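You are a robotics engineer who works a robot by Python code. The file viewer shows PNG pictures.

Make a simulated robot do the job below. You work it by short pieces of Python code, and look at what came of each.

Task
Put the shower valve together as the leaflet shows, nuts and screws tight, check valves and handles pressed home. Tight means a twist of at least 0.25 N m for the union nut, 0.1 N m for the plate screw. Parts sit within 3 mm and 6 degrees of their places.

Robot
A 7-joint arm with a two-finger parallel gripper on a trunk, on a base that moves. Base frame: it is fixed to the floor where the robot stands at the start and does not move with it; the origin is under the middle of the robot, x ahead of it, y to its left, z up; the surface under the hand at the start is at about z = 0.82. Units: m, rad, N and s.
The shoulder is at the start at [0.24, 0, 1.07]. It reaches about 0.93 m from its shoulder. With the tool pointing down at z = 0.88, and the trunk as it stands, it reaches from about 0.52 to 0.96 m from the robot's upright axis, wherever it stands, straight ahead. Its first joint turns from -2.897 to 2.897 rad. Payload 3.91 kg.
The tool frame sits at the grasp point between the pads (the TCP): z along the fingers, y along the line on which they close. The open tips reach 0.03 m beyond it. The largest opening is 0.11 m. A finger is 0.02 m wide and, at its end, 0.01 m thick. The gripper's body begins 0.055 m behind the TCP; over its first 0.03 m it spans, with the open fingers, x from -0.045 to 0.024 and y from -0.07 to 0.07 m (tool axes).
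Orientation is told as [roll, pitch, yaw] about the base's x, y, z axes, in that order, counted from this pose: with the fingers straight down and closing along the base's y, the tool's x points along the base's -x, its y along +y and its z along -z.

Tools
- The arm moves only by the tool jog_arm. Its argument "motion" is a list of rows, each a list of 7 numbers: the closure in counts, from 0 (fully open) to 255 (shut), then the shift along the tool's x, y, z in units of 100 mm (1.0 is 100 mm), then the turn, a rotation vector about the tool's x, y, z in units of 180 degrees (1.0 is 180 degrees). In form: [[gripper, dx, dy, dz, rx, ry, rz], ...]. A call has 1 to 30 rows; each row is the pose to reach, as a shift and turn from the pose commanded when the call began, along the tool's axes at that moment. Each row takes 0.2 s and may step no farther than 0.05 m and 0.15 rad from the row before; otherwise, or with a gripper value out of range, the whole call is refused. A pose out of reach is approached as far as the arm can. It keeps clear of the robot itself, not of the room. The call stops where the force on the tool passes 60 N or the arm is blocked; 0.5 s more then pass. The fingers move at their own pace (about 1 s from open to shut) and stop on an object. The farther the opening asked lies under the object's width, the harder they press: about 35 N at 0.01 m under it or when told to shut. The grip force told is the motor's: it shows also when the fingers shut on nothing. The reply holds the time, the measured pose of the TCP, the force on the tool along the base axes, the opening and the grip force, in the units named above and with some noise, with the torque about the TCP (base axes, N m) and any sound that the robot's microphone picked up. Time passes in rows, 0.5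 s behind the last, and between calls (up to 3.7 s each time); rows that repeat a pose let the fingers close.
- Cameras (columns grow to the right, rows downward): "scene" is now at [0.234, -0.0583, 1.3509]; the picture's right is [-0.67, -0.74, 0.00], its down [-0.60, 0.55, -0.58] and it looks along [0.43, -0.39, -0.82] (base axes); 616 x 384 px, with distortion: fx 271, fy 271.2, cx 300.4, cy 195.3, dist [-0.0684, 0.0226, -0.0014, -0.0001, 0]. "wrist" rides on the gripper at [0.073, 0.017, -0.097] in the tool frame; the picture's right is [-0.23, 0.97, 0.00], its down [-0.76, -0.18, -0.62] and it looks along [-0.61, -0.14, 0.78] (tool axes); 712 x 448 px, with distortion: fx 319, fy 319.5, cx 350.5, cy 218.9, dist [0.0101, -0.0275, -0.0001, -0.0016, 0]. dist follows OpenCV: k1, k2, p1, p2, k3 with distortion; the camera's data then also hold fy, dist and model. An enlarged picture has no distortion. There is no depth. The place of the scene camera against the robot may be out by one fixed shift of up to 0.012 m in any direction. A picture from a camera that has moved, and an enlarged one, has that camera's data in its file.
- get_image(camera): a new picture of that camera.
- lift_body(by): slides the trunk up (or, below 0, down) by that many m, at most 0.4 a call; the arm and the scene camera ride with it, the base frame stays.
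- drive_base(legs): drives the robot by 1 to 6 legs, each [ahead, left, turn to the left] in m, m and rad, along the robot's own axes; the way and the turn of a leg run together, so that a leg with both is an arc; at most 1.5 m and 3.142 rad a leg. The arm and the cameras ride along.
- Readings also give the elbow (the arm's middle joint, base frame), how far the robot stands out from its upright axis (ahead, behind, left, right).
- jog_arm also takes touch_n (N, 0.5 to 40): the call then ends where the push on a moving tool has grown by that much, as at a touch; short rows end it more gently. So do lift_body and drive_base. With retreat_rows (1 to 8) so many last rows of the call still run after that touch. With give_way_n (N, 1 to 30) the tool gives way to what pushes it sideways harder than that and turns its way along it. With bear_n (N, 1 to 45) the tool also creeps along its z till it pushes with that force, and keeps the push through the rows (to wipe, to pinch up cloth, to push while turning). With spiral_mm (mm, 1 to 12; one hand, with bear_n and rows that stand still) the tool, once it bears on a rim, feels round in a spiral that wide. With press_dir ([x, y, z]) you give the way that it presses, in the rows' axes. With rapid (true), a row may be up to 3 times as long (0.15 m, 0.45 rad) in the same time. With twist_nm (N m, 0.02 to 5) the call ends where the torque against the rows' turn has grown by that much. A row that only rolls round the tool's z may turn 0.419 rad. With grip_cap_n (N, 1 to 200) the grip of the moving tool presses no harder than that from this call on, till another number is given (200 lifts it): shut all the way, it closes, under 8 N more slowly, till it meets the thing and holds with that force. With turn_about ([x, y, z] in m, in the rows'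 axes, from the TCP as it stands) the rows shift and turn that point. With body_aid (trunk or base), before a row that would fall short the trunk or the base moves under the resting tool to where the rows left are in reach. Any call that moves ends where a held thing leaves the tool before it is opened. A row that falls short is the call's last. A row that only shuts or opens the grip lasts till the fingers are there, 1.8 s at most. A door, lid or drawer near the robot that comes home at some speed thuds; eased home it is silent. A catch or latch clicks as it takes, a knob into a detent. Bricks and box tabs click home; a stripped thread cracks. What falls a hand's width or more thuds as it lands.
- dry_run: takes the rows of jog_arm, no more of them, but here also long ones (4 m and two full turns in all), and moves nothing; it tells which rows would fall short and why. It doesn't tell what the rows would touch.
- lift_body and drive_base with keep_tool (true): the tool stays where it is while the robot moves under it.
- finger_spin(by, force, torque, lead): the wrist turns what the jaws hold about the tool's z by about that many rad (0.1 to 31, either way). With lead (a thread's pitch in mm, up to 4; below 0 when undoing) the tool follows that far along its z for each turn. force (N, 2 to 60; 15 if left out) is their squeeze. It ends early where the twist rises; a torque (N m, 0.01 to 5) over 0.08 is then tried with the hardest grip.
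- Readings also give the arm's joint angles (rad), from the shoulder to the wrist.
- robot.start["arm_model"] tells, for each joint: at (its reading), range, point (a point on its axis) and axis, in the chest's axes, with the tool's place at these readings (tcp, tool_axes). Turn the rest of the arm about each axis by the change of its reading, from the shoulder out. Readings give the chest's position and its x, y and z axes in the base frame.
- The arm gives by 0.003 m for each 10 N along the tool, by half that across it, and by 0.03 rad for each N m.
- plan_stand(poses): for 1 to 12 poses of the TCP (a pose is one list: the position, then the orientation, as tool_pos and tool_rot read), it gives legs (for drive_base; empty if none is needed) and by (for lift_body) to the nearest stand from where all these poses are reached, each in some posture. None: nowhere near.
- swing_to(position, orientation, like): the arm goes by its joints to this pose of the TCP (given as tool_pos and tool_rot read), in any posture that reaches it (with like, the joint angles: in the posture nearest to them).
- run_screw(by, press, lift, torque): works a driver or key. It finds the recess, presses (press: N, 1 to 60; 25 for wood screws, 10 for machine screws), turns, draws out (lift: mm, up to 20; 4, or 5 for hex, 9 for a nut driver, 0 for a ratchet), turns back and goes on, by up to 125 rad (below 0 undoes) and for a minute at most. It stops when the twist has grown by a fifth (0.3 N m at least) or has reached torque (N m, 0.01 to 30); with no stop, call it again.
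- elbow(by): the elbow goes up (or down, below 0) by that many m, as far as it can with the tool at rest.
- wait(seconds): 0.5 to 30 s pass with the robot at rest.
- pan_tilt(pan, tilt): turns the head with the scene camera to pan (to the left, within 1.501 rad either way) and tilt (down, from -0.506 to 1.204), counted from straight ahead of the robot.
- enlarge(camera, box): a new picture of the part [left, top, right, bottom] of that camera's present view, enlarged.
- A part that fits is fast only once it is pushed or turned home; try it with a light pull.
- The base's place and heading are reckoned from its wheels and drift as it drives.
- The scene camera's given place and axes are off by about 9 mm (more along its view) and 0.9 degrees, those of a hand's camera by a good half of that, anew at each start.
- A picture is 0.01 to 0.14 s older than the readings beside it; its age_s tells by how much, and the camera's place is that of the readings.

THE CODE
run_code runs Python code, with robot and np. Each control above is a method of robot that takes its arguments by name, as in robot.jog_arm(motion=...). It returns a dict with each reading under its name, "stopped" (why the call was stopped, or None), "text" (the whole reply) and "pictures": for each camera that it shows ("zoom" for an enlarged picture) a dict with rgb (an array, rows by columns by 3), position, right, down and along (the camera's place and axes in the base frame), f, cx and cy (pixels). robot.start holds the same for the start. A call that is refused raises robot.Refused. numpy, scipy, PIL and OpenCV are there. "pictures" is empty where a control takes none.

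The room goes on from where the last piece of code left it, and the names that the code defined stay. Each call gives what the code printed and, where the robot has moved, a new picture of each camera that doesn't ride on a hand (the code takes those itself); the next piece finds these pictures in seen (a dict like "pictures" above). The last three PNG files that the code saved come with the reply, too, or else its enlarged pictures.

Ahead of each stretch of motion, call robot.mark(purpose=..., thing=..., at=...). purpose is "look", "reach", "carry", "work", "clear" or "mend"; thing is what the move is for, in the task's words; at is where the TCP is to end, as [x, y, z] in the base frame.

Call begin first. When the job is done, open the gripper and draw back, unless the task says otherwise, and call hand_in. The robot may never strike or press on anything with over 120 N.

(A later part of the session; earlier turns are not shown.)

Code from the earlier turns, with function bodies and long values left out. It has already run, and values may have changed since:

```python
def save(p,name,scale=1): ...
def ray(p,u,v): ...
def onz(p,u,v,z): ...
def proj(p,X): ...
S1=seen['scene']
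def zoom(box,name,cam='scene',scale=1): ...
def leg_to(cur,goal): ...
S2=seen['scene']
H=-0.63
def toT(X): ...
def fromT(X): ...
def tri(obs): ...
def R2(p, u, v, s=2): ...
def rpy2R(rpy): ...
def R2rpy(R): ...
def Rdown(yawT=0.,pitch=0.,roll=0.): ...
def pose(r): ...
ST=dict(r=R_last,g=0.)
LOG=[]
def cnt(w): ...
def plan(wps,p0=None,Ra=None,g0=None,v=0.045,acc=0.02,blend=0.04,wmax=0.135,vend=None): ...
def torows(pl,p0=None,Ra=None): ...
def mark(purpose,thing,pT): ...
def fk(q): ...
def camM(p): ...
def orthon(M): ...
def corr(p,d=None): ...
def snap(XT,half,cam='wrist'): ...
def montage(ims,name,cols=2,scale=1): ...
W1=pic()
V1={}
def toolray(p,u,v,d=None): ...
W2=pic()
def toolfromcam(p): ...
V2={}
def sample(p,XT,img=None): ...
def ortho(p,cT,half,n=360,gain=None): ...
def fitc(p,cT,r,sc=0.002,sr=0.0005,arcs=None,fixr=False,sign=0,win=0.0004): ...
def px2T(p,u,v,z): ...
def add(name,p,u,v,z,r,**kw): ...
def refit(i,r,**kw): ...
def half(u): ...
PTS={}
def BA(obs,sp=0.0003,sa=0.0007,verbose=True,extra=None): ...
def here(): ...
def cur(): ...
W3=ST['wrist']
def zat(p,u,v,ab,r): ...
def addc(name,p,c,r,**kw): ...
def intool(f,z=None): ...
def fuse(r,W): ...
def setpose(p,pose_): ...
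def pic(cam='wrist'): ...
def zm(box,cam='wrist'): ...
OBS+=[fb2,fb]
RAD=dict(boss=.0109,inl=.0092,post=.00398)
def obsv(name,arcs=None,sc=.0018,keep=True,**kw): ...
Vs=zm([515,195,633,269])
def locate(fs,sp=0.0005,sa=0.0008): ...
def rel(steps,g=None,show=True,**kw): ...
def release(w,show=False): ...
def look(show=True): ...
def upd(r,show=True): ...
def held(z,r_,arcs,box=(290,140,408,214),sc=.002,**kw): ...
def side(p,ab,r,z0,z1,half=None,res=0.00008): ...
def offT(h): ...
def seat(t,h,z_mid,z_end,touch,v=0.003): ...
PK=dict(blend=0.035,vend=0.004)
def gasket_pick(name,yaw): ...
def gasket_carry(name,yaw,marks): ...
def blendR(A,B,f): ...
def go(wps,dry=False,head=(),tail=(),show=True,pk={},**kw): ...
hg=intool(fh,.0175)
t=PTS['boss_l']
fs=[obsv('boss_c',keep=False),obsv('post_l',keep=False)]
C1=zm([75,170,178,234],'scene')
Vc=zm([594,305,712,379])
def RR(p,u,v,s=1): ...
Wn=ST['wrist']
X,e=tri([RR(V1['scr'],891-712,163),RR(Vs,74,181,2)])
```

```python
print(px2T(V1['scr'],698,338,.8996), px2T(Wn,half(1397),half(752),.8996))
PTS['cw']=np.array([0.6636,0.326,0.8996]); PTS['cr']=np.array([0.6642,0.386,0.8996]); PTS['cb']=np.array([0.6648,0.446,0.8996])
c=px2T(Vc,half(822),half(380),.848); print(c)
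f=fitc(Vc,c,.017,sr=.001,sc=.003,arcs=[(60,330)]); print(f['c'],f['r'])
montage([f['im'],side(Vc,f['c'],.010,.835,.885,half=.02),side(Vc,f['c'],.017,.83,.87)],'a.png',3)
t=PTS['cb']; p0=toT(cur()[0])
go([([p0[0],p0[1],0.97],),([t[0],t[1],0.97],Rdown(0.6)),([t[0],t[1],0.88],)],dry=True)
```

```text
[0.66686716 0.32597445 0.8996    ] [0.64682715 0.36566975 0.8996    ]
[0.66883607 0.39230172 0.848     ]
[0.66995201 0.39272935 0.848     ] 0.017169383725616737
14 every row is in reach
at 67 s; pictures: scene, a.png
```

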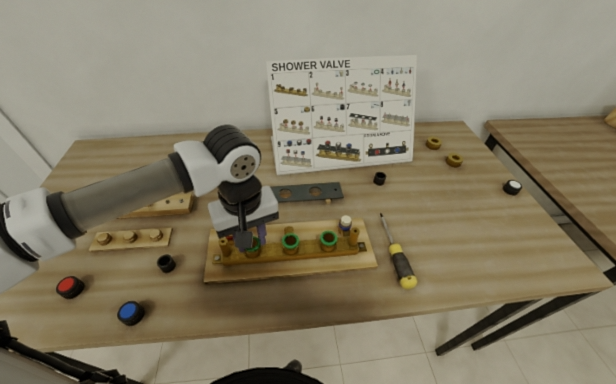

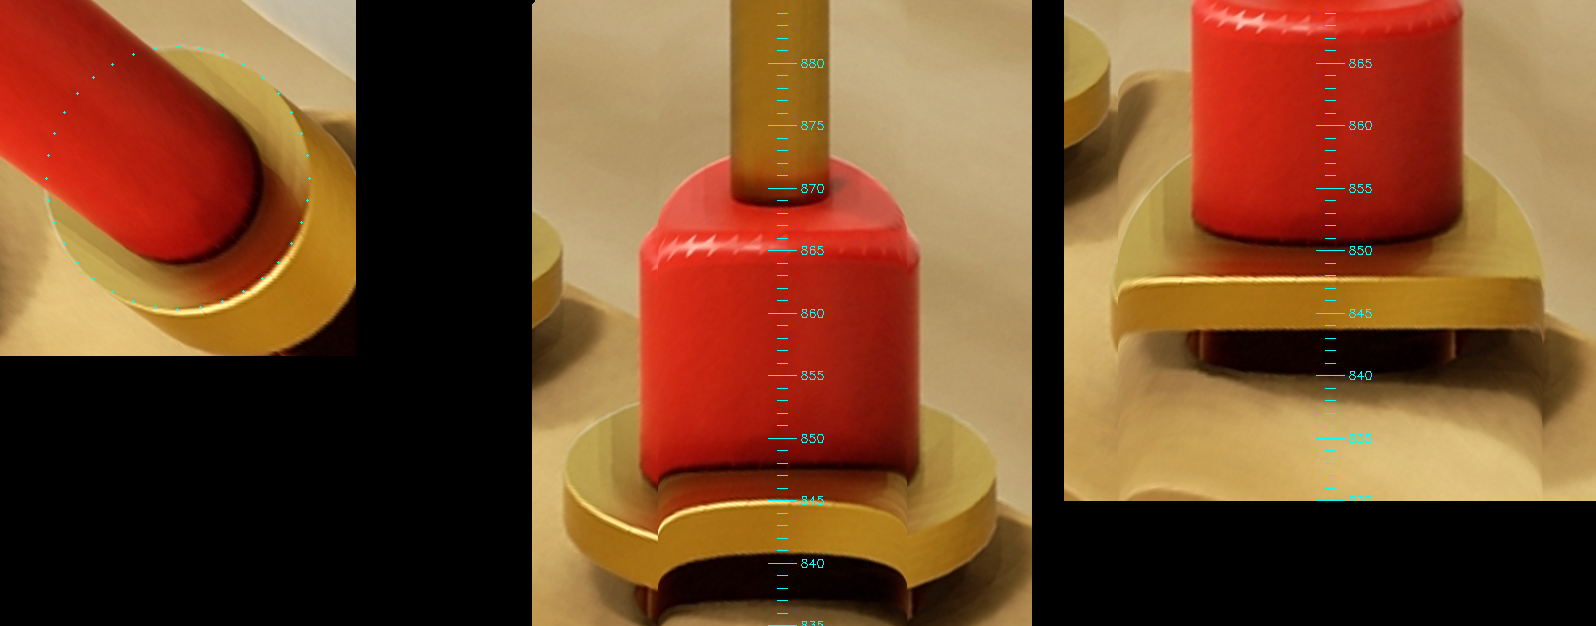

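```python
t=PTS['cb']; p0=toT(cur()[0])
mark('clear','gasket',[p0[0],p0[1],0.94]); release(0.046)
mark('reach','blue cartridge',[t[0],t[1],0.885])
go([([p0[0],p0[1],0.975],),([t[0],t[1],0.975],Rdown(0.5),cnt(.045)),([t[0],t[1],0.905],)],pk=PK)
save(ST['wrist'],'a.png',2)
c=np.array([t[0],t[1],0.852]); y=np.degrees(0.5)
f=fitc(snap(c+[0,0,.01],.032),c,.017,sr=.0004,sc=.004,arcs=[(70+y,290+y)],win=.0002); print(f['c'].round(4),f['r'],f['err'])
fo=[fitc(snap(np.append(PTS[k][:2],.862),.03),np.append(PTS[k][:2],.852),.017,sr=.0004,sc=.004,arcs=[(-40,240)],win=.0002) for k in ('cr','cw')]
for x in fo: print(x['c'].round(4),x['r'],x['err'])
montage([f['im'],fo[0]['im'],fo[1]['im'],side(f['p'],f['c'],.011,.845,.875,half=.014)],'b.png',4); save(f['p'],'c.png',2)
```

```text
> mean force: [0.1, -0.04, 0.05]
t 71.4 F [-0.2 -0.1  0. ] M [-0.01 -0.02  0.01] w 0.0451 gf 0.2 q [-1.166, 1.632, 1.562, 0.951, 1.524, 1.616, 2.854]
  fused [0.6654 0.446  0.9046] [-0.0014  0.0034  0.4987]
[0.6648 0.4454 0.852 ] 0.016609822855396417 0.02488393828853179
[0.664 0.386 0.852] 0.016628431295562796 0.02041644118348264
[0.663  0.3267 0.852 ] 0.016782681898055735 0.02761711984138049
at 71 s; pictures: scene, a.png, b.png, c.png
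```

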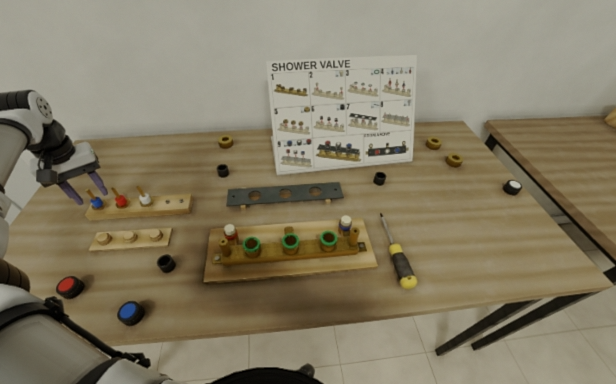

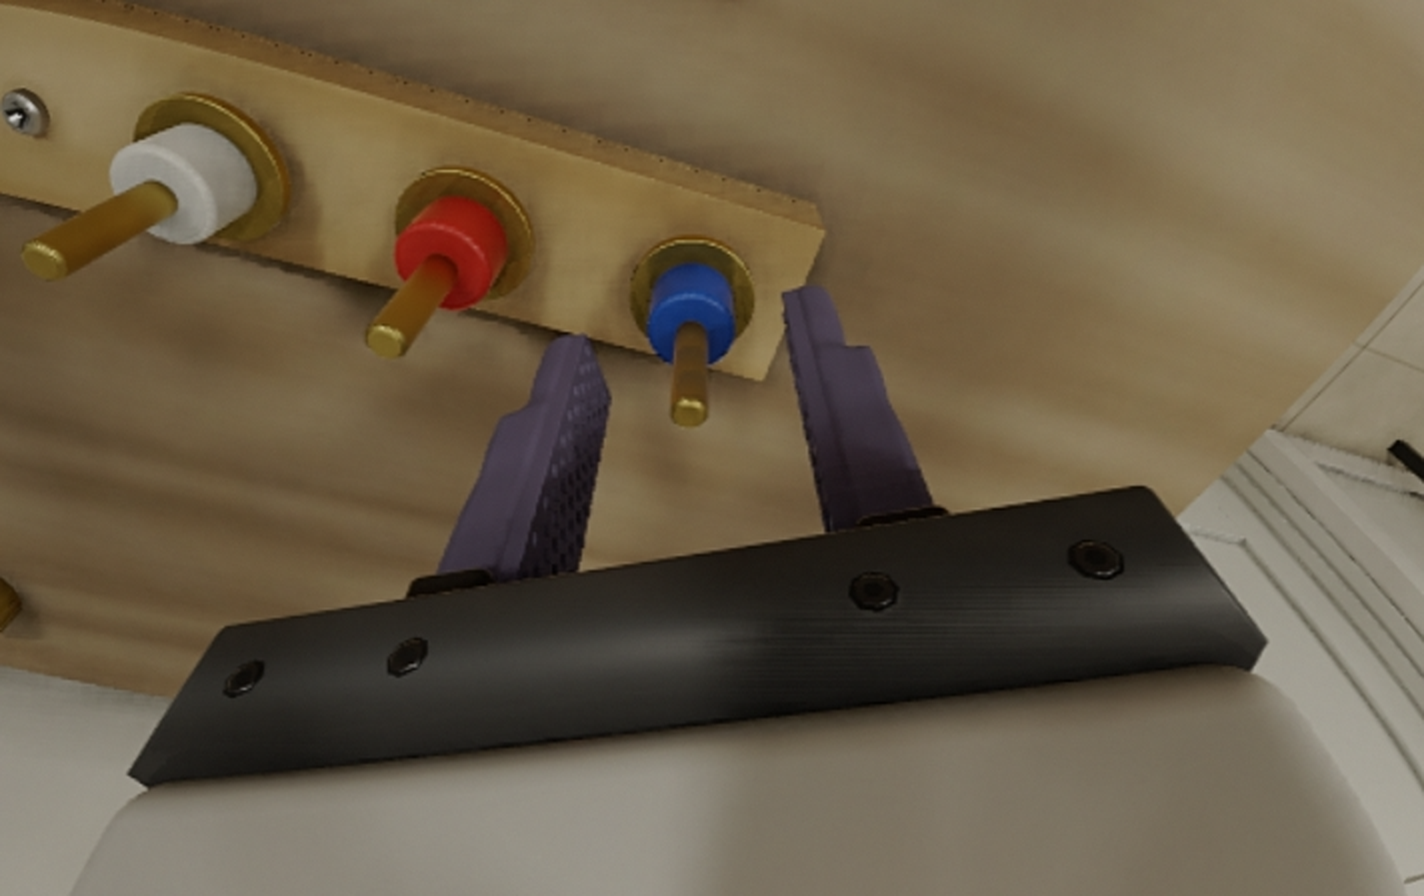

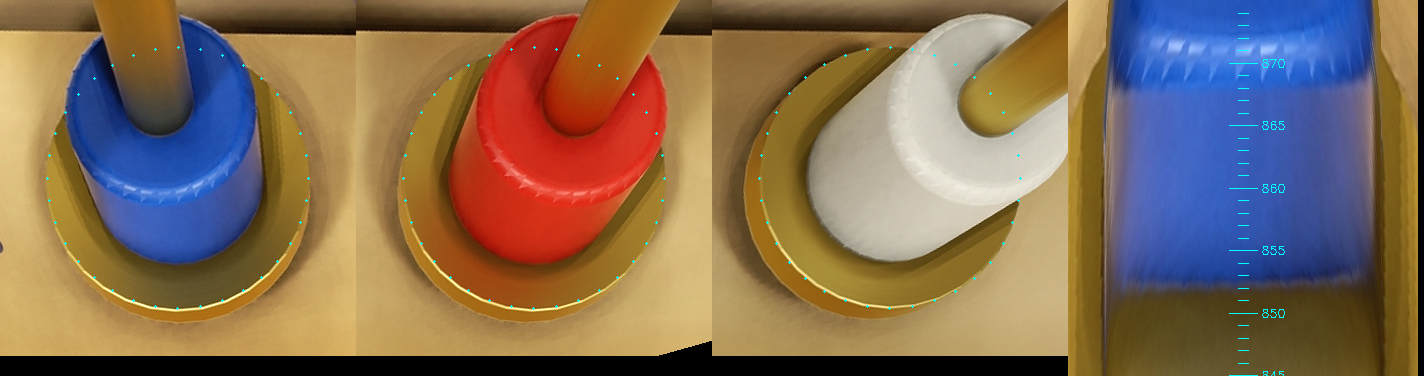

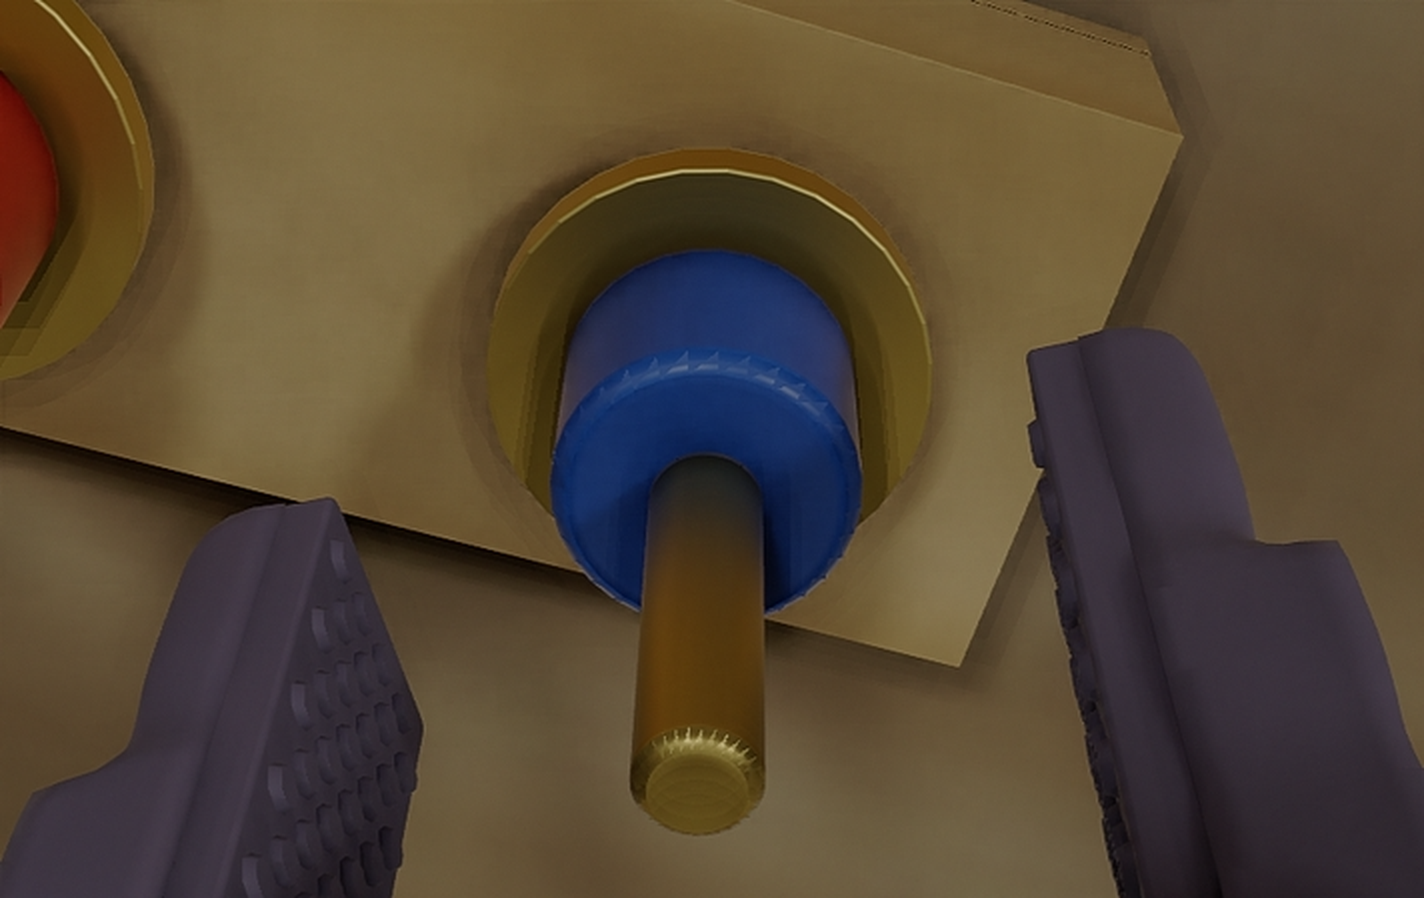

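```python
PTS['cb']=f['c']; PTS['cr']=fo[0]['c']; PTS['cw']=fo[1]['c']
def cart_grip(c,yaw):
    y=np.degrees(yaw)
    r=go([([c[0],c[1],0.8848],None,cnt(0.036))],tail=(cnt(0.011),),pk=dict(acc=0.008,vend=0.003))
    assert 0.019<r['gripper_width']<0.0225
    zt=toT(cur()[0])[2]-0.852
    fh=held(zt,.0167,[(125+y,235+y)],box=(275,125,423,250),fixr=True)
    return fh
def cart_carry(name,yaw,marks,thing):
    t=PTS[name]; p0=toT(cur()[0])
    mark('carry',thing,[t[0],t[1],0.922])
    go([([p0[0],p0[1],0.995],),([t[0],t[1],0.995],Rdown(yaw)),([t[0],t[1],0.957],)],pk=PK)
    fs=[obsv(m) for m in marks]; locate(fs); return fs
fh=cart_grip(PTS['cb'],0.5); hc=intool(fh)
fs=cart_carry('boss_r',0.3,['boss_c','post_r'],'blue cartridge'); t=PTS['boss_r']
print('cartridge - boss',(toT(cur()[0])+offT(hc)-t).round(4))
save(ST['wrist'],'a.png',2); montage([x['im'] for x in [fh]+fs],'b.png',4)
pic('scene'); save(snap(t+[0,0,.03],.05,'scene'),'c.png',2)
```

```text
t 72.7 F [0.  0.  0.4] M [-0.   -0.01  0.01] w 0.0207 gf 33.7 q [-1.168, 1.607, 1.574, 0.958, 1.536, 1.59, 2.85]
  fused [0.6658 0.446  0.8855] [-0.0024  0.0028  0.4984]
  held r 0.0167 in tool [ 0.0007 -0.      0.0335]
t 76.8 F [ 0.1 -0.2 -0.7] M [0.   0.01 0.01] w 0.0207 gf 33.0 q [-0.831, 1.881, 1.44, 2.251, 1.246, 1.473, 1.414]
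  fused [ 0.4875 -0.1024  0.9573] [-0.0022  0.0027  0.2992]
boss_c d(mm) [ 0.33 -0.27  0.  ] r 10.96 err 0.012
post_r d(mm) [ 0.23 -0.34  0.  ] r 3.93 err 0.04
  located [ 0.4873 -0.1021  0.9572] shift mm [-0.23  0.31 -0.07] cost 0.9
cartridge - boss [-0.0018 -0.0002  0.0396]
at 77 s; pictures: scene, a.png, b.png, c.png
```

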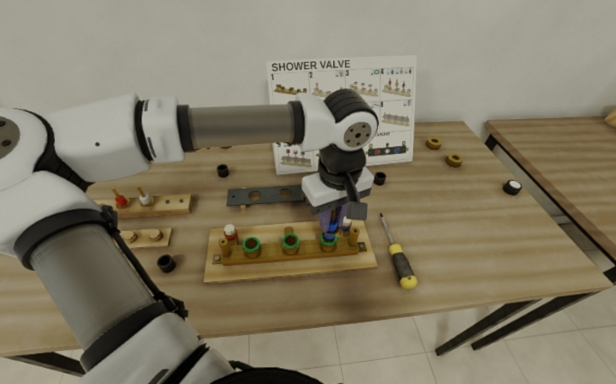

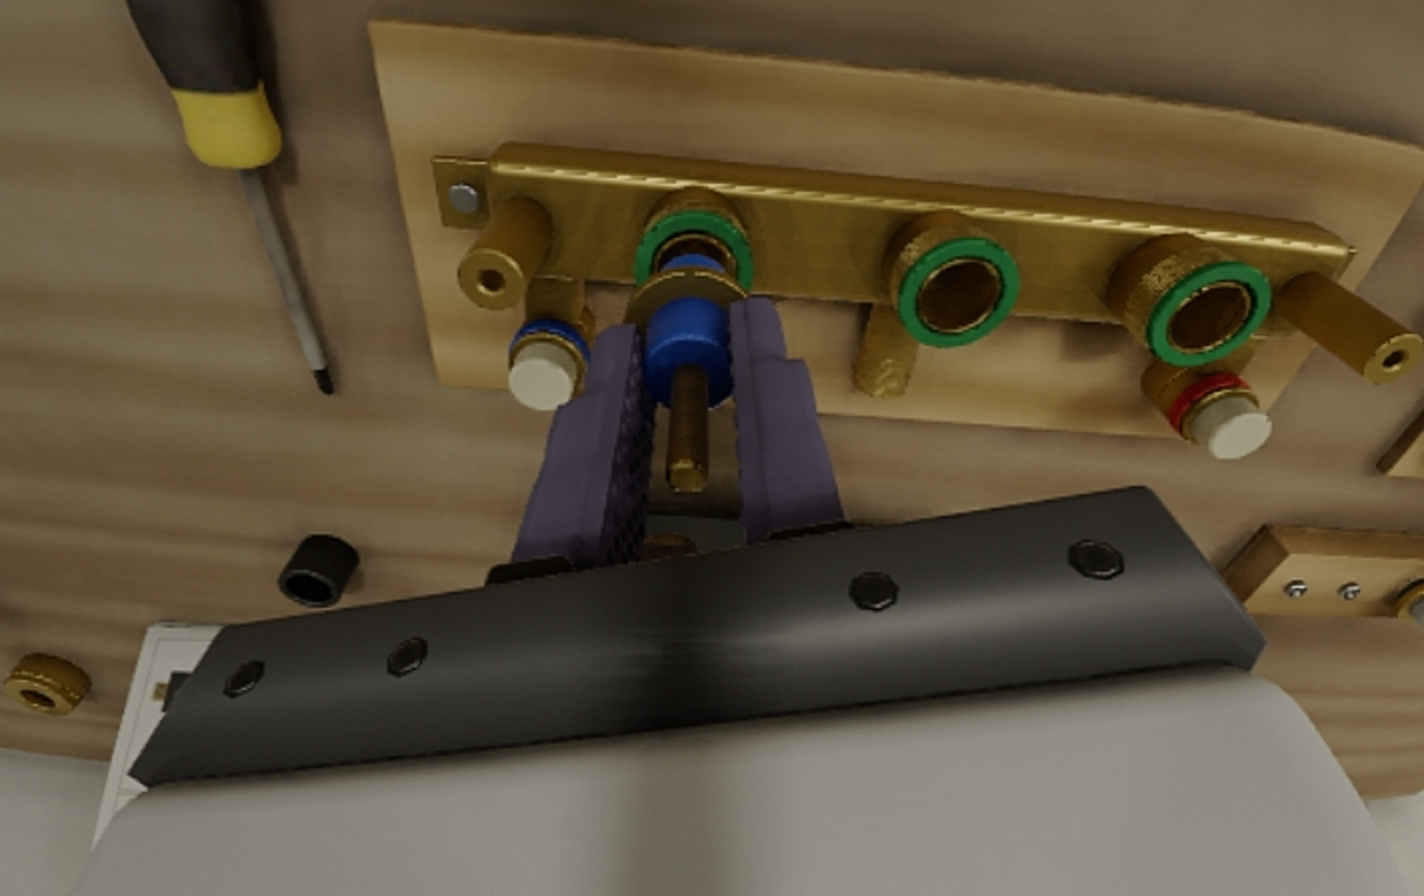

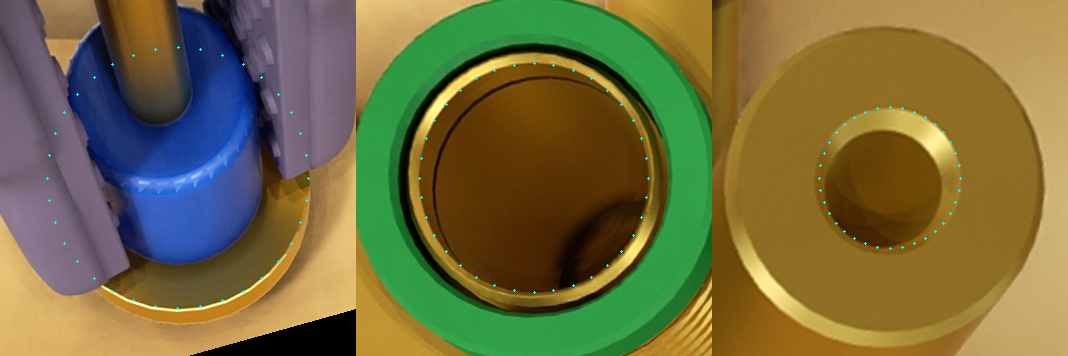

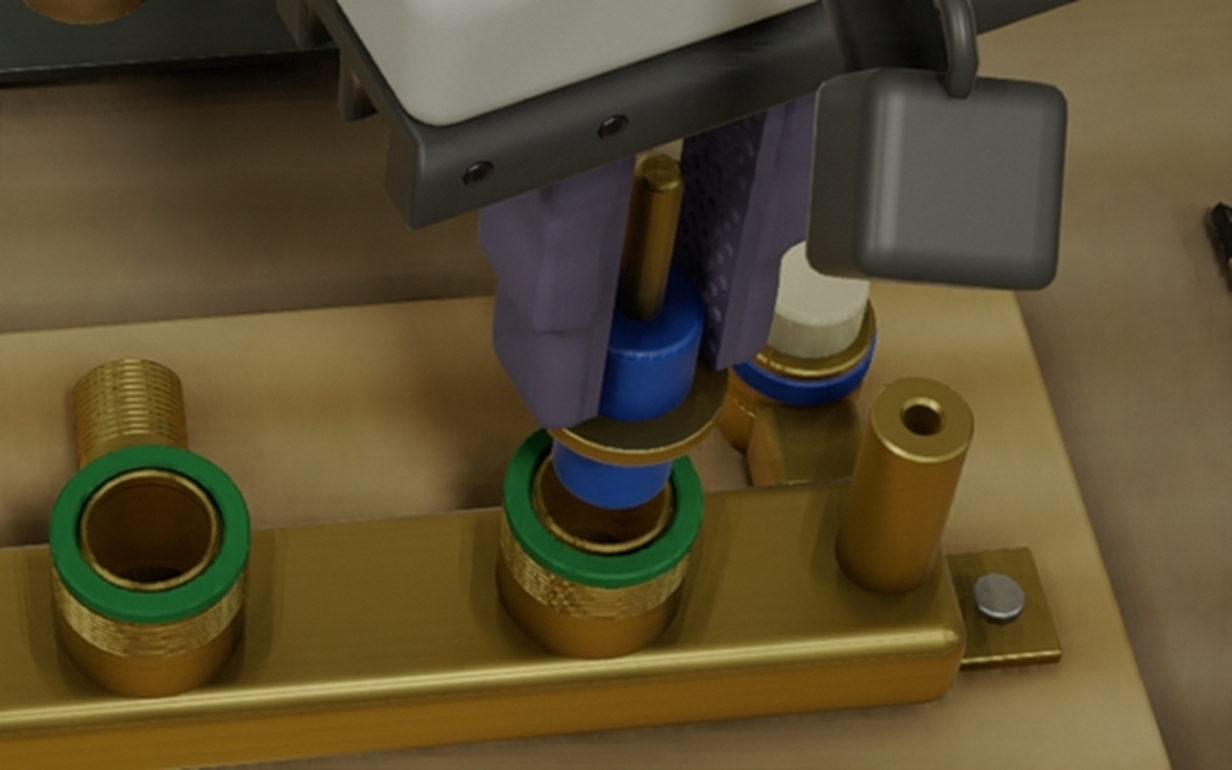

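```python
r=seat(t+[-0.0003,-0.0005,0],hc,0.951,0.919,5,v=0.004)
fs=[obsv('boss_c',keep=False),obsv('post_r',keep=False)]; locate(fs)
print('cartridge - boss',(toT(cur()[0])+offT(hc)-t).round(4))
pic('scene'); montage([zm([275,125,423,250]),snap(t+[0,0,.02],.04,'scene')],'a.png')
```

```text
t 79.6 F [-0.1 -0.9  0.7] M [0.02 0.   0.01] w 0.0207 gf 33.3 q [-0.815, 1.847, 1.522, 2.269, 1.326, 1.429, 1.396]
   > stopped in row 11: the force on the tool changed by as much as was asked; the commanded pose now lies on the row's line, as far along as the tool got
  fused [ 0.4889 -0.103   0.9236] [-0.0021  0.0021  0.2999]
boss_c d(mm) [-0.35 -0.75  0.  ] r 10.92 err 0.011
post_r d(mm) [-0.39 -0.2   0.  ] r 3.94 err 0.036
  located [ 0.489  -0.1025  0.9241] shift mm [0.07 0.41 0.5 ] cost 1.8
cartridge - boss [-0.0001 -0.0006  0.0064]
at 80 s; pictures: scene, a.png
```

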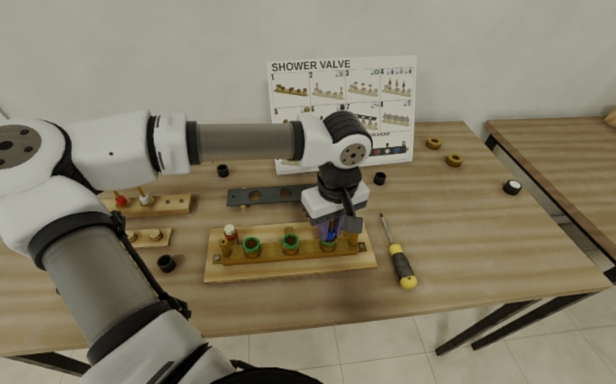

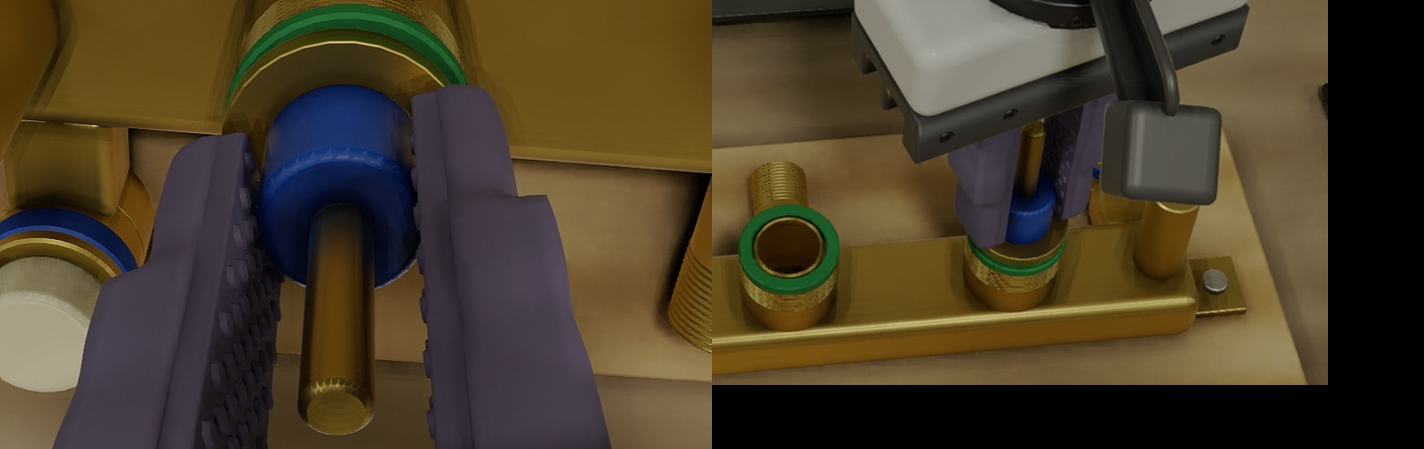

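```python
def cart_pick(name,yaw,prev,thing):
    t=PTS[name]; p0=toT(cur()[0]); y=np.degrees(yaw)
    mark('clear',prev,[p0[0],p0[1],0.98]); release(0.042)
    mark('reach',thing,[t[0],t[1],0.885])
    go([([p0[0],p0[1],1.0],),([t[0],t[1],0.98],Rdown(yaw),cnt(.045)),([t[0],t[1],0.903],)],pk=dict(blend=0.03,vend=0.004))
    c=np.array([t[0],t[1],0.852])
    f=fitc(snap(c+[0,0,.01],.032),c,.0167,sr=.0002,sc=.003,arcs=[(70+y,290+y)],win=.0002); print(' cartridge',f['c'].round(4),f['r'],f['err'])
    assert f['err']<0.06 and np.linalg.norm(f['c']-c)<0.003
    return f,cart_grip(f['c'],yaw)
f,fh=cart_pick('cw',0.4,'blue cartridge','white cartridge'); hc=intool(fh)
fs=cart_carry('boss_c',0.3,['boss_l','post_l','post_r'],'white cartridge'); t=PTS['boss_c']
print('cartridge - boss',(toT(cur()[0])+offT(hc)-t).round(4))
save(ST['wrist'],'a.png',2); montage([x['im'] for x in [f,fh]+fs],'b.png',4)
```

```text
> mean force: [0.0, 0.22, 0.05]
t 83.8 F [ 0.6 -0.2  0.4] M [ 0.01 -0.    0.01] w 0.0435 gf 0.1 q [-1.227, 1.637, 1.553, 1.374, 1.51, 1.6, 2.594]
  fused [0.6633 0.3279 0.9029] [ 0.0014 -0.0012  0.3975]
 cartridge [0.6636 0.3253 0.852 ] 0.016675650633133178 0.027265240887464764
t 85.5 F [ 0.2 -0.3  0.5] M [-0.04  0.01 -0.03] w 0.0204 gf 34.9 q [-1.225, 1.614, 1.574, 1.384, 1.529, 1.576, 2.583]
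  fused [0.6636 0.3241 0.8849] [ 0.0018 -0.0014  0.3977]
  held r 0.0167 in tool [0.0005 0.0001 0.0329]
t 88.6 F [-0.3 -0.1 -0.2] M [-0.02 -0.02  0.  ] w 0.0204 gf 35.2 q [-1.073, 1.831, 1.401, 2.306, 1.265, 1.518, 1.59]
  fused [ 0.4893 -0.0229  0.9573] [-1.000e-04 -2.000e-04  3.029e-01]
boss_l d(mm) [ 0.05 -0.48  0.  ] r 10.96 err 0.009
post_l d(mm) [-0.03 -0.39  0.  ] r 4.04 err 0.027
post_r d(mm) [-0.33 -0.43  0.  ] r 4.03 err 0.024
  located [ 0.4894 -0.0225  0.9573] shift mm [ 0.13  0.48 -0.01] cost 3.2
cartridge - boss [-0.0004 -0.0004  0.0402]
at 89 s; pictures: scene, a.png, b.png
```

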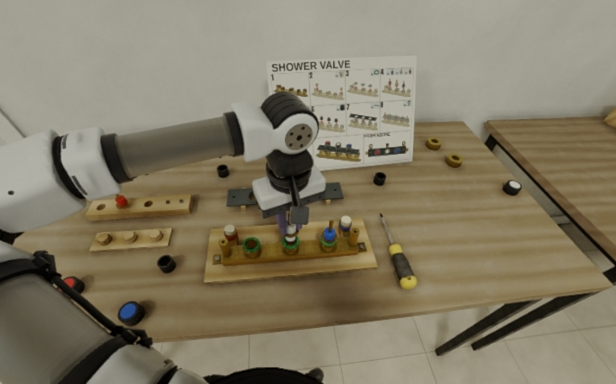

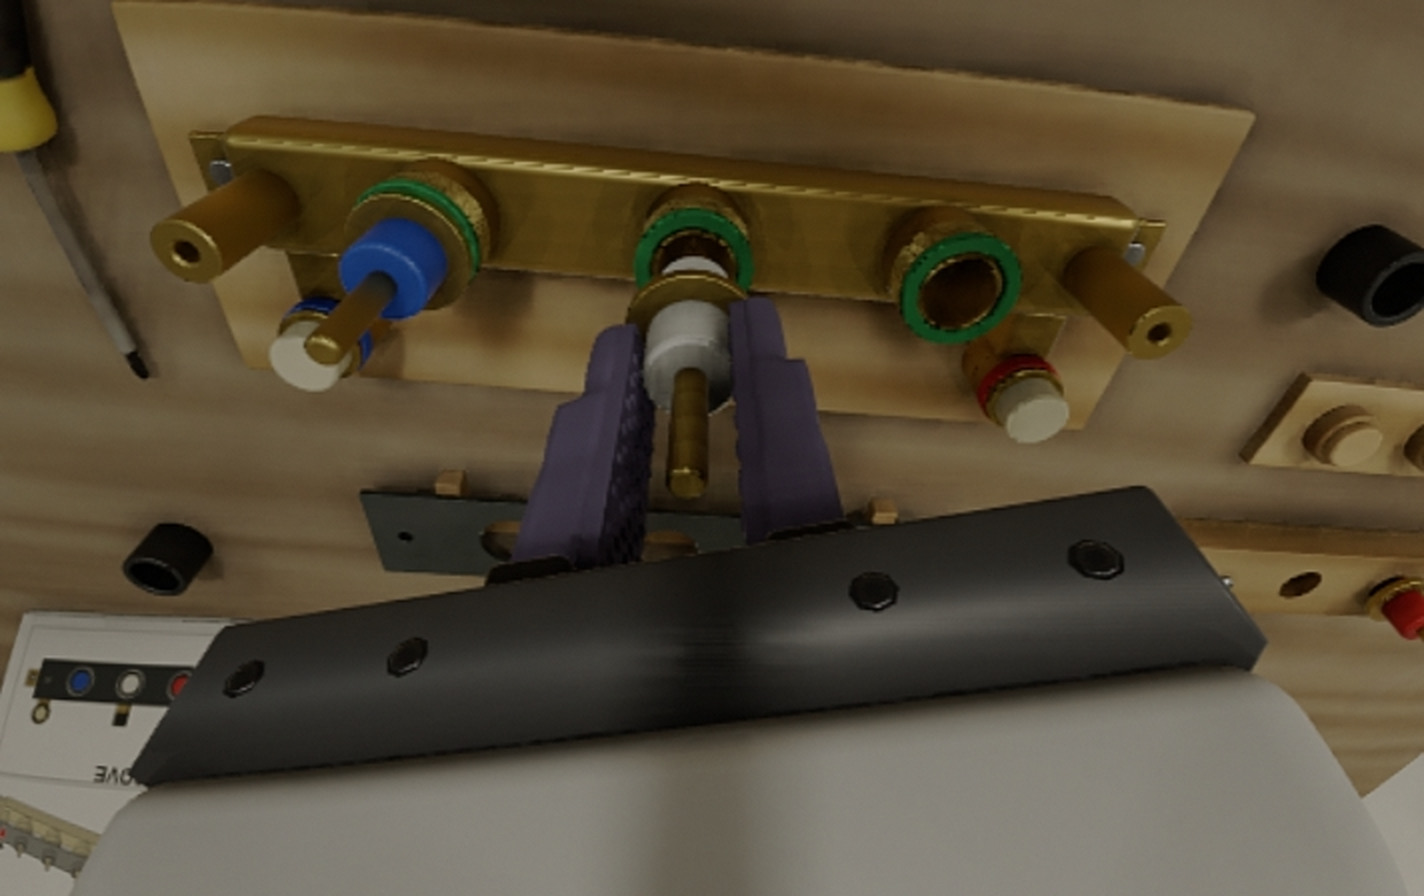

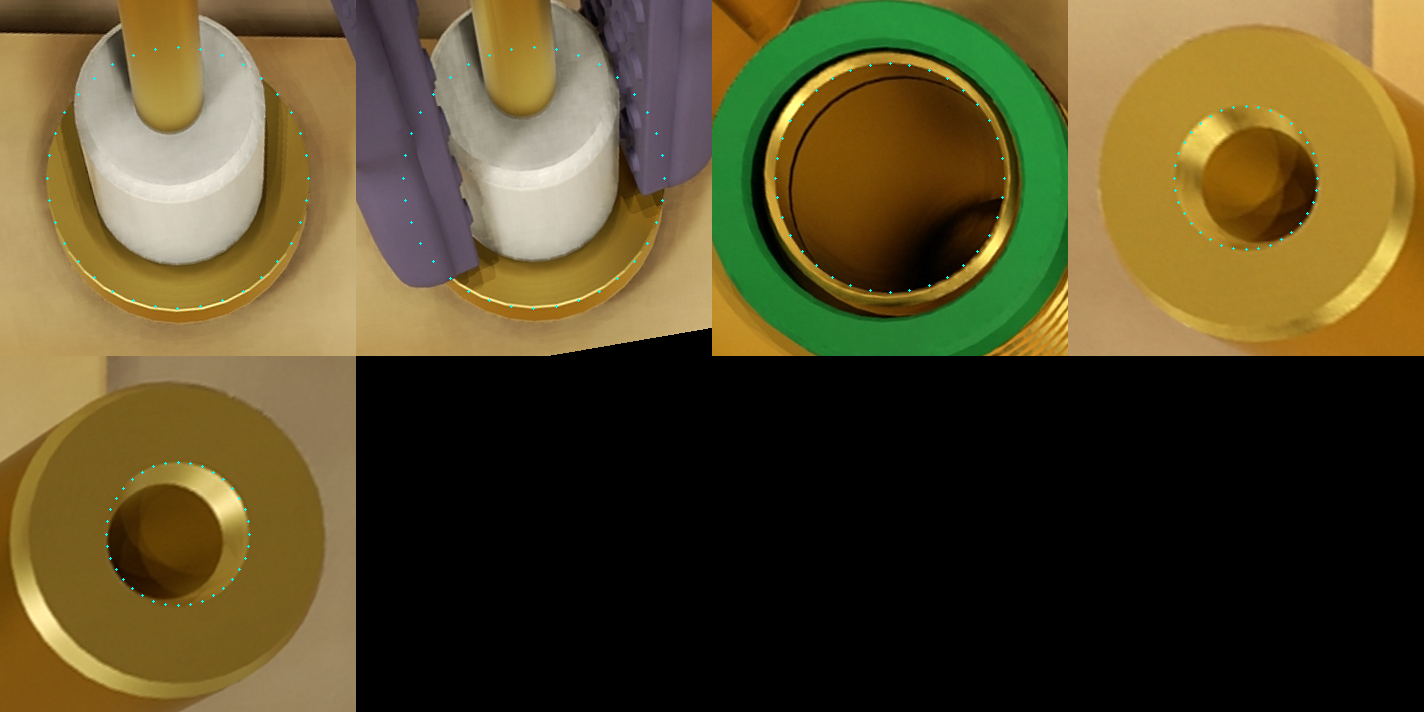

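```python
r=seat(t+[-0.0002,-0.0003,0],hc,0.951,0.919,5,v=0.004)
fs=[obsv('boss_l',keep=False),obsv('post_r',keep=False)]; locate(fs)
d=(toT(cur()[0])+offT(hc)-t); print('cartridge - boss',d.round(4))
pic('scene'); montage([zm([275,125,423,250]),snap(t+[0,0,.02],.04,'scene')],'a.png')
```

```text
t 91.2 F [-1.3  0.4  0.1] M [ 0.01 -0.01  0.  ] w 0.0204 gf 35.1 q [-1.065, 1.796, 1.491, 2.327, 1.351, 1.473, 1.574]
   > stopped in row 10: the force on the tool changed by as much as was asked; the commanded pose now lies on the row's line, as far along as the tool got
  fused [ 0.4895 -0.0217  0.9232] [-5.000e-04 -1.000e-04  3.037e-01]
boss_l d(mm) [-0.29  0.65  0.  ] r 10.96 err 0.012
post_r d(mm) [-0.36  0.86  0.  ] r 4.06 err 0.012
  located [ 0.4897 -0.0223  0.9233] shift mm [ 0.24 -0.68  0.11] cost 2.1
cartridge - boss [-0.0001 -0.0003  0.0063]
at 91 s; pictures: scene, a.png
```

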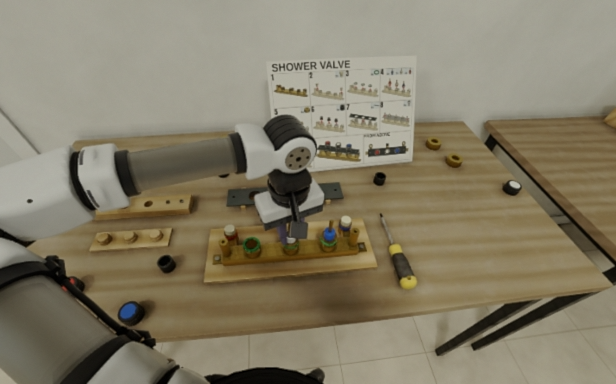

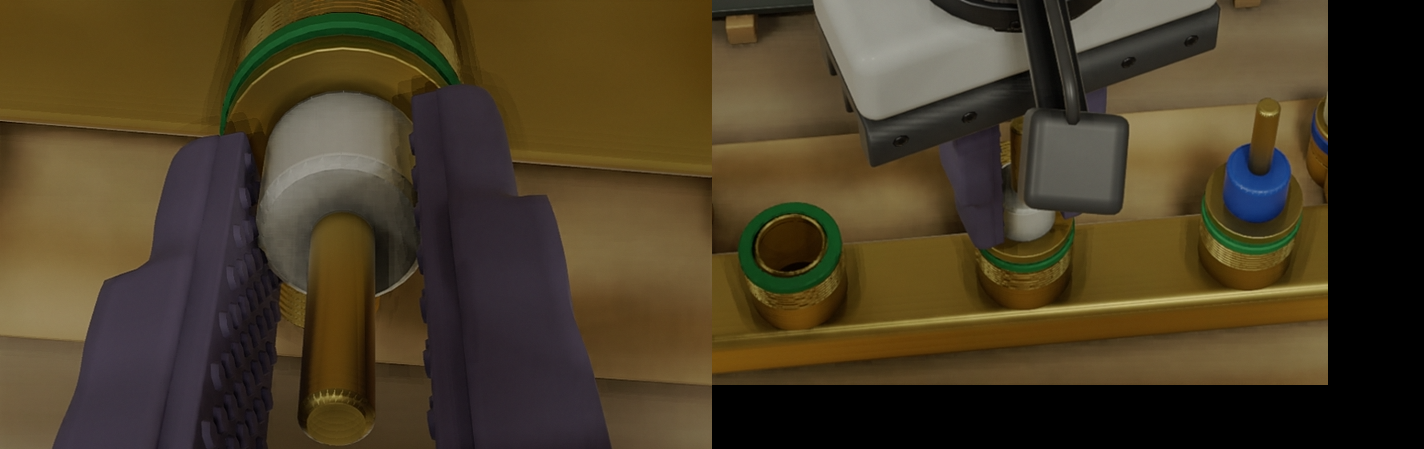

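```python
f,fh=cart_pick('cr',0.45,'white cartridge','red cartridge'); hc=intool(fh)
fs=cart_carry('boss_l',0.3,['post_l','post_r'],'red cartridge'); t=PTS['boss_l']
print('cartridge - boss',(toT(cur()[0])+offT(hc)-t).round(4))
save(ST['wrist'],'a.png',2); montage([x['im'] for x in [f,fh]+fs],'b.png',4)
```

```text
> mean force: [0.22, 0.04, 0.02]
t 95.8 F [-0.5  0.1 -0.5] M [ 0.02 -0.04 -0.01] w 0.0437 gf 0.0 q [-1.22, 1.628, 1.552, 1.204, 1.525, 1.606, 2.705]
  fused [0.6644 0.3861 0.9036] [ 0.0007 -0.0039  0.4488]
 cartridge [0.6647 0.3853 0.852 ] 0.016708060741303564 0.025920605336893915
t 97.1 F [-0.1  0.   0.7] M [-0.04 -0.05  0.01] w 0.0203 gf 34.5 q [-1.222, 1.604, 1.569, 1.213, 1.541, 1.581, 2.7]
  fused [0.6646 0.384  0.885 ] [-3.000e-04 -3.900e-03  4.491e-01]
  held r 0.0167 in tool [-0.0003 -0.0001  0.033 ]
t 100.4 F [-0.1 -0.1 -0.3] M [-0.03  0.03  0.02] w 0.0203 gf 34.4 q [-1.299, 1.768, 1.381, 2.307, 1.297, 1.576, 1.815]
  fused [0.4903 0.0591 0.9556] [-1.000e-03 -1.000e-04  2.961e-01]
post_l d(mm) [ 0.38 -0.33  0.  ] r 3.9 err 0.041
post_r d(mm) [-1.8 -1.8  0. ] r 3.93 err nan
  located [0.4909 0.0598 0.9547] shift mm [ 0.58  0.69 -0.89] cost 35.0
cartridge - boss [0.0009 0.0019 0.0376]
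at 100 s; pictures: scene, a.png, b.png
```

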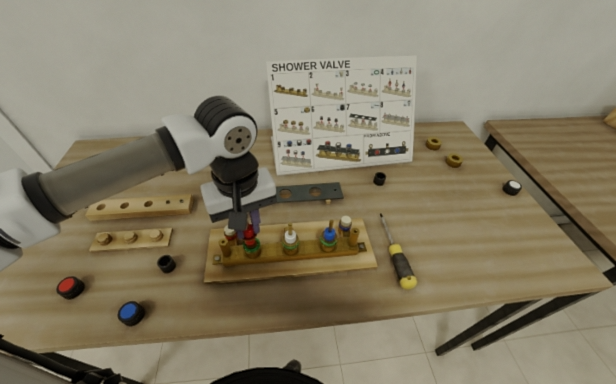

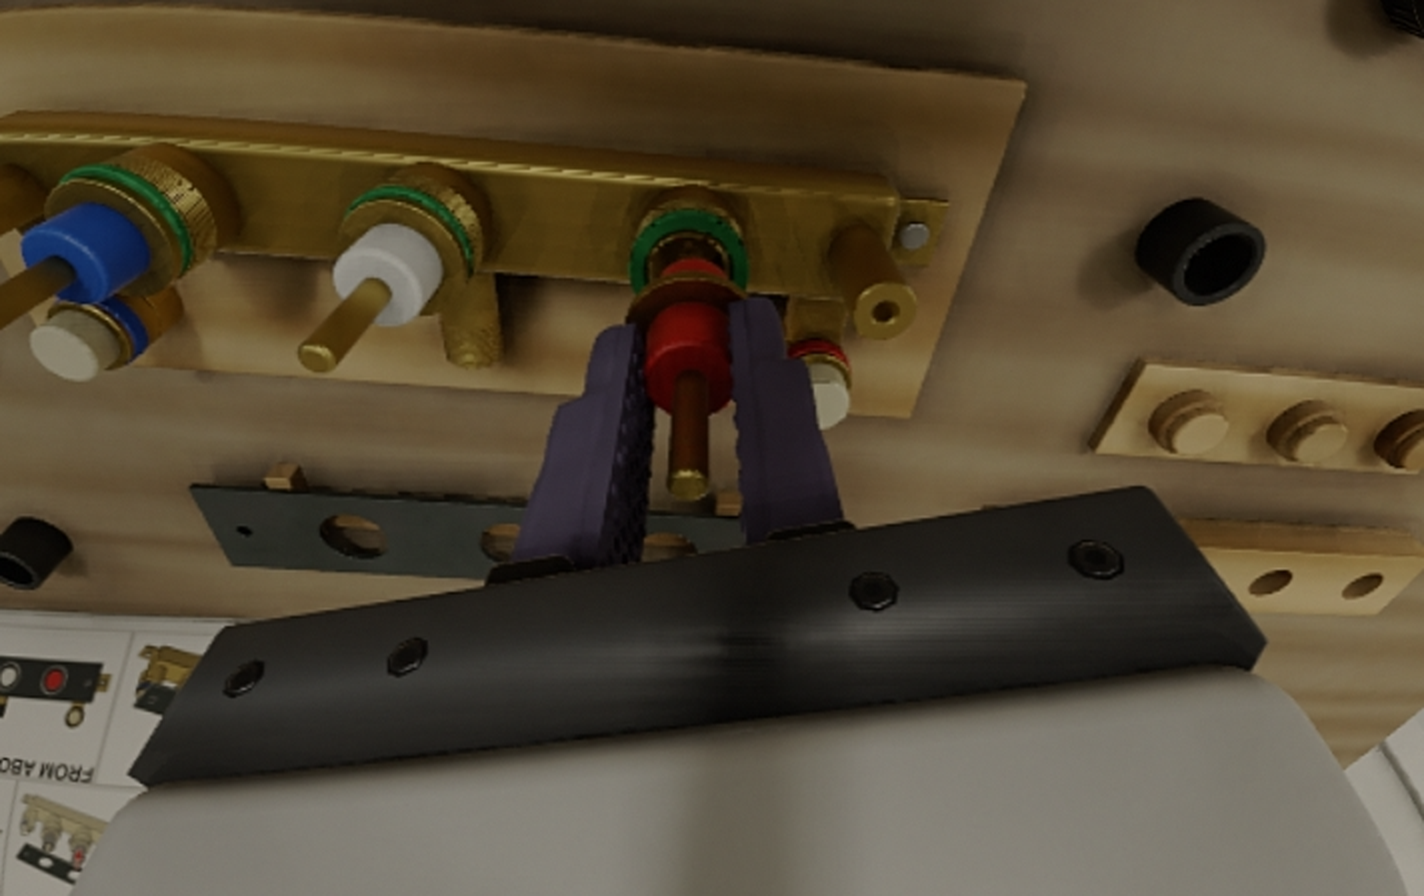

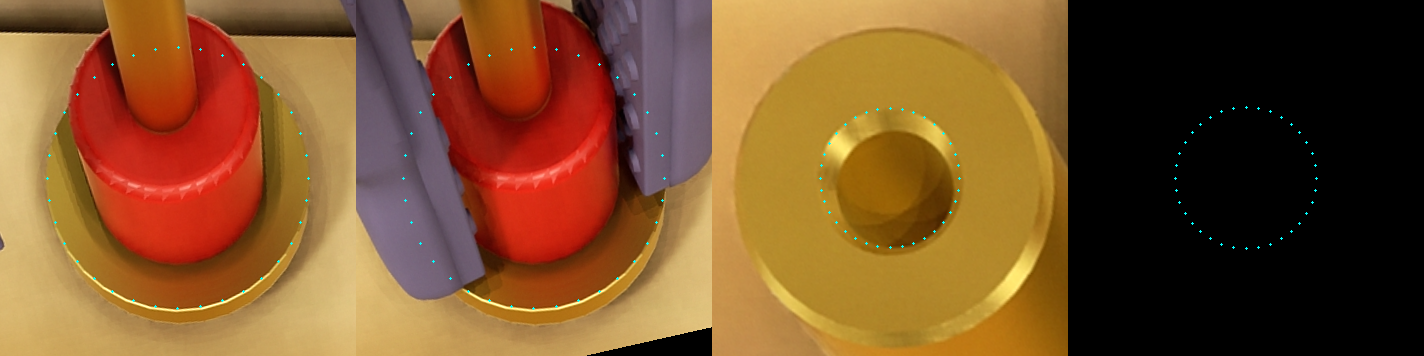

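```python
OBS[:]=[f for f in OBS if np.isfinite(f['err']) and not (f['name'].startswith('post') and f['err']>0.035 and f['p']['stop']>5)]
RAD['post']=.00407
def obsv(name,arcs=None,sc=.0018,keep=True,**kw):
    k=name.split('_')[0]; r_=RAD[k]
    p=snap(PTS[name],r_+0.012); f=fitc(p,PTS[name],r_,sr=r_*0.006,sc=sc,arcs=arcs,win=.00012 if k=='post' else .0002,**kw); f['name']=name
    if not np.isfinite(f['err']): print(name,'not seen'); return None
    if keep: OBS.append(f)
    print(name,'d(mm)',((f['c']-PTS[name])*1e3).round(2),'r',round(f['r']*1e3,2),'err',round(f['err'],3)); return f
OBS[:]=[f for f in OBS if f['p']['stop']!=len(LOG)]
fs=[obsv('post_l')]; locate(fs); print('cartridge - boss',(toT(cur()[0])+offT(hc)-t).round(4))
r=seat(t+[-0.0002,-0.0002,0],hc,0.951,0.919,5,v=0.004)
fs=[obsv('post_l',keep=False)]; locate(fs)
d=(toT(cur()[0])+offT(hc)-t); print('cartridge - boss',d.round(4))
pic('scene'); montage([zm([275,125,423,250]),snap(t+[0,0,.02],.04,'scene')],'a.png')
```

```text
post_l d(mm) [ 0.14 -0.35  0.  ] r 4.07 err 0.009
  located [0.4901 0.0594 0.9556] shift mm [-0.15  0.31  0.03] cost 0.5
cartridge - boss [0.0001 0.0015 0.0386]
t 103.1 F [0.1 0.4 1.2] M [-0.02 -0.02  0.  ] w 0.0203 gf 35.1 q [-1.29, 1.742, 1.475, 2.33, 1.382, 1.522, 1.798]
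   > stopped in row 10: the force on the tool changed by as much as was asked; the commanded pose now lies on the row's line, as far along as the tool got
  fused [0.4906 0.0569 0.923 ] [ 0.     -0.0005  0.2962]
post_l d(mm) [ 0.64 -0.14  0.  ] r 4.07 err 0.02
  located [0.4901 0.0571 0.9228] shift mm [-0.48  0.23 -0.2 ] cost 1.3
cartridge - boss [ 0.0001 -0.0007  0.0058]
at 103 s; pictures: scene, a.png
```

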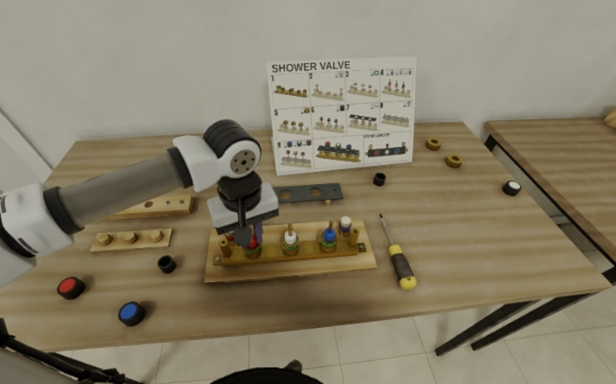

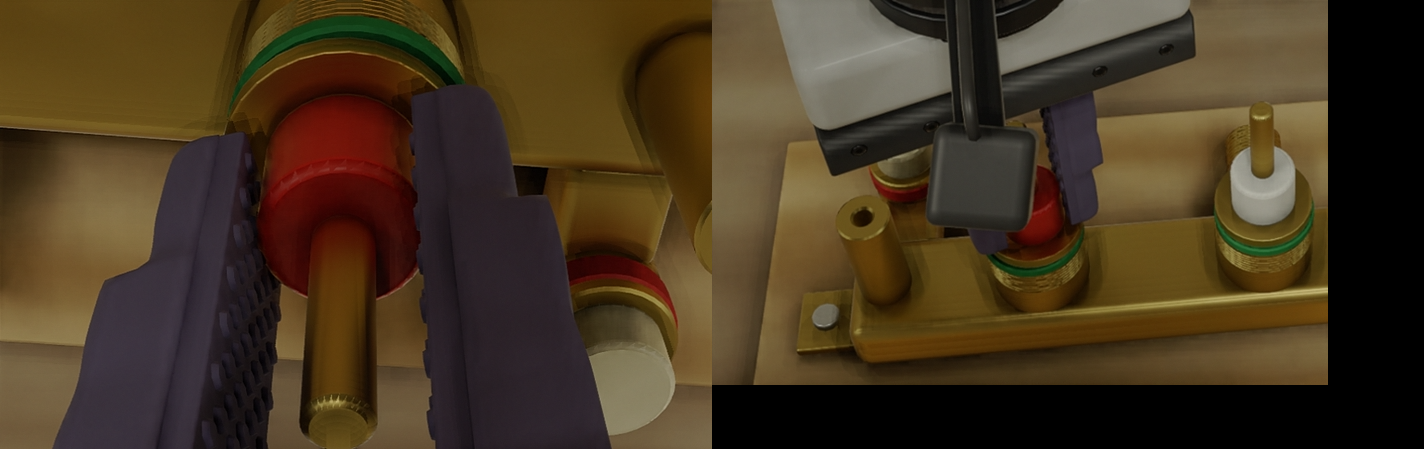

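```python
S1['cam']='scene'
for n,a,b in [('top l',(417,90),(268,62)),('top r',(607,110),(417,55)),('bot l',(391,209),(276,173)),('bot r',(558,235),(413,161))]:
    X,e=tri([RR(S1,*a),RR(S2,*b)]); print(n,toT(X).round(3),np.round(e,3))
print('top r by W', px2T(S2,417,55,1.10))
print('feet',px2T(S2,438,353,0).round(3),px2T(S2,474,347,0).round(3),px2T(S1,192,361,0).round(3))
print('edge',px2T(S2,100,349,.82).round(3),px2T(S2,500,303,.82).round(3),px2T(S2,604,288,.82).round(3),px2T(S2,470,122,.82).round(3))
for u,v in [(223,77),(270,66),(350,64),(380,100),(432,235),(513,238),(615,448)]:
    o,d=toolray(V2['fr'],u,v); X=o+d*(0.0095-o[0])/d[0]; print('finger y-w/2, z',round(X[1]-.03,4),round(X[2],4))
print(toT(np.append(ST['r']['robot x, y, heading'][:2],0)),ST['r']['robot x, y, heading'],toT(ST['r']['chest position']))
pic('scene'); N1=snap(PTS['nut1'],.04,'scene'); save(N1,'a.png',2)
print(robot.plan_stand(poses=[list(map(float,fromT([0.92,0.148,0.856])))+[0,0,H],list(map(float,fromT([0.49,0.058,0.91])))+[0,0,H]])['text'])
```

```text
top l [ 0.985 -0.006  1.051] [0.001 0.001]
top r [ 1.028 -0.48   1.047] [0.001 0.001]
bot l [ 0.775 -0.004  0.808] [0.003 0.003]
bot r [ 0.821 -0.464  0.782] [0.001 0.001]
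top r by W [ 0.8808375  -0.39625298  1.1       ]
feet [ 0.38  -0.676  0.   ] [ 0.379 -0.857  0.   ] [0.389 0.638 0.   ]
edge [0.333 0.339 0.82 ] [ 0.328 -0.438  0.82 ] [ 0.328 -0.688  0.82 ] [ 0.976 -0.749  0.82 ]
finger y-w/2, z 0.0005 0.0304
finger y-w/2, z 0.0041 0.0305
finger y-w/2, z 0.0096 0.0282
finger y-w/2, z 0.0105 0.0219
finger y-w/2, z 0.01 0.0032
finger y-w/2, z 0.0145 0.0011
finger y-w/2, z 0.0143 -0.0209
[-0.09140842  0.02369624  0.        ] [-0.0599, 0.073, -0.63] [0.04792565 0.02083487 1.0744    ]
legs: [[0.225, 0.15, 0.0]]
by: -0.2
at 103 s; pictures: scene, a.png
```

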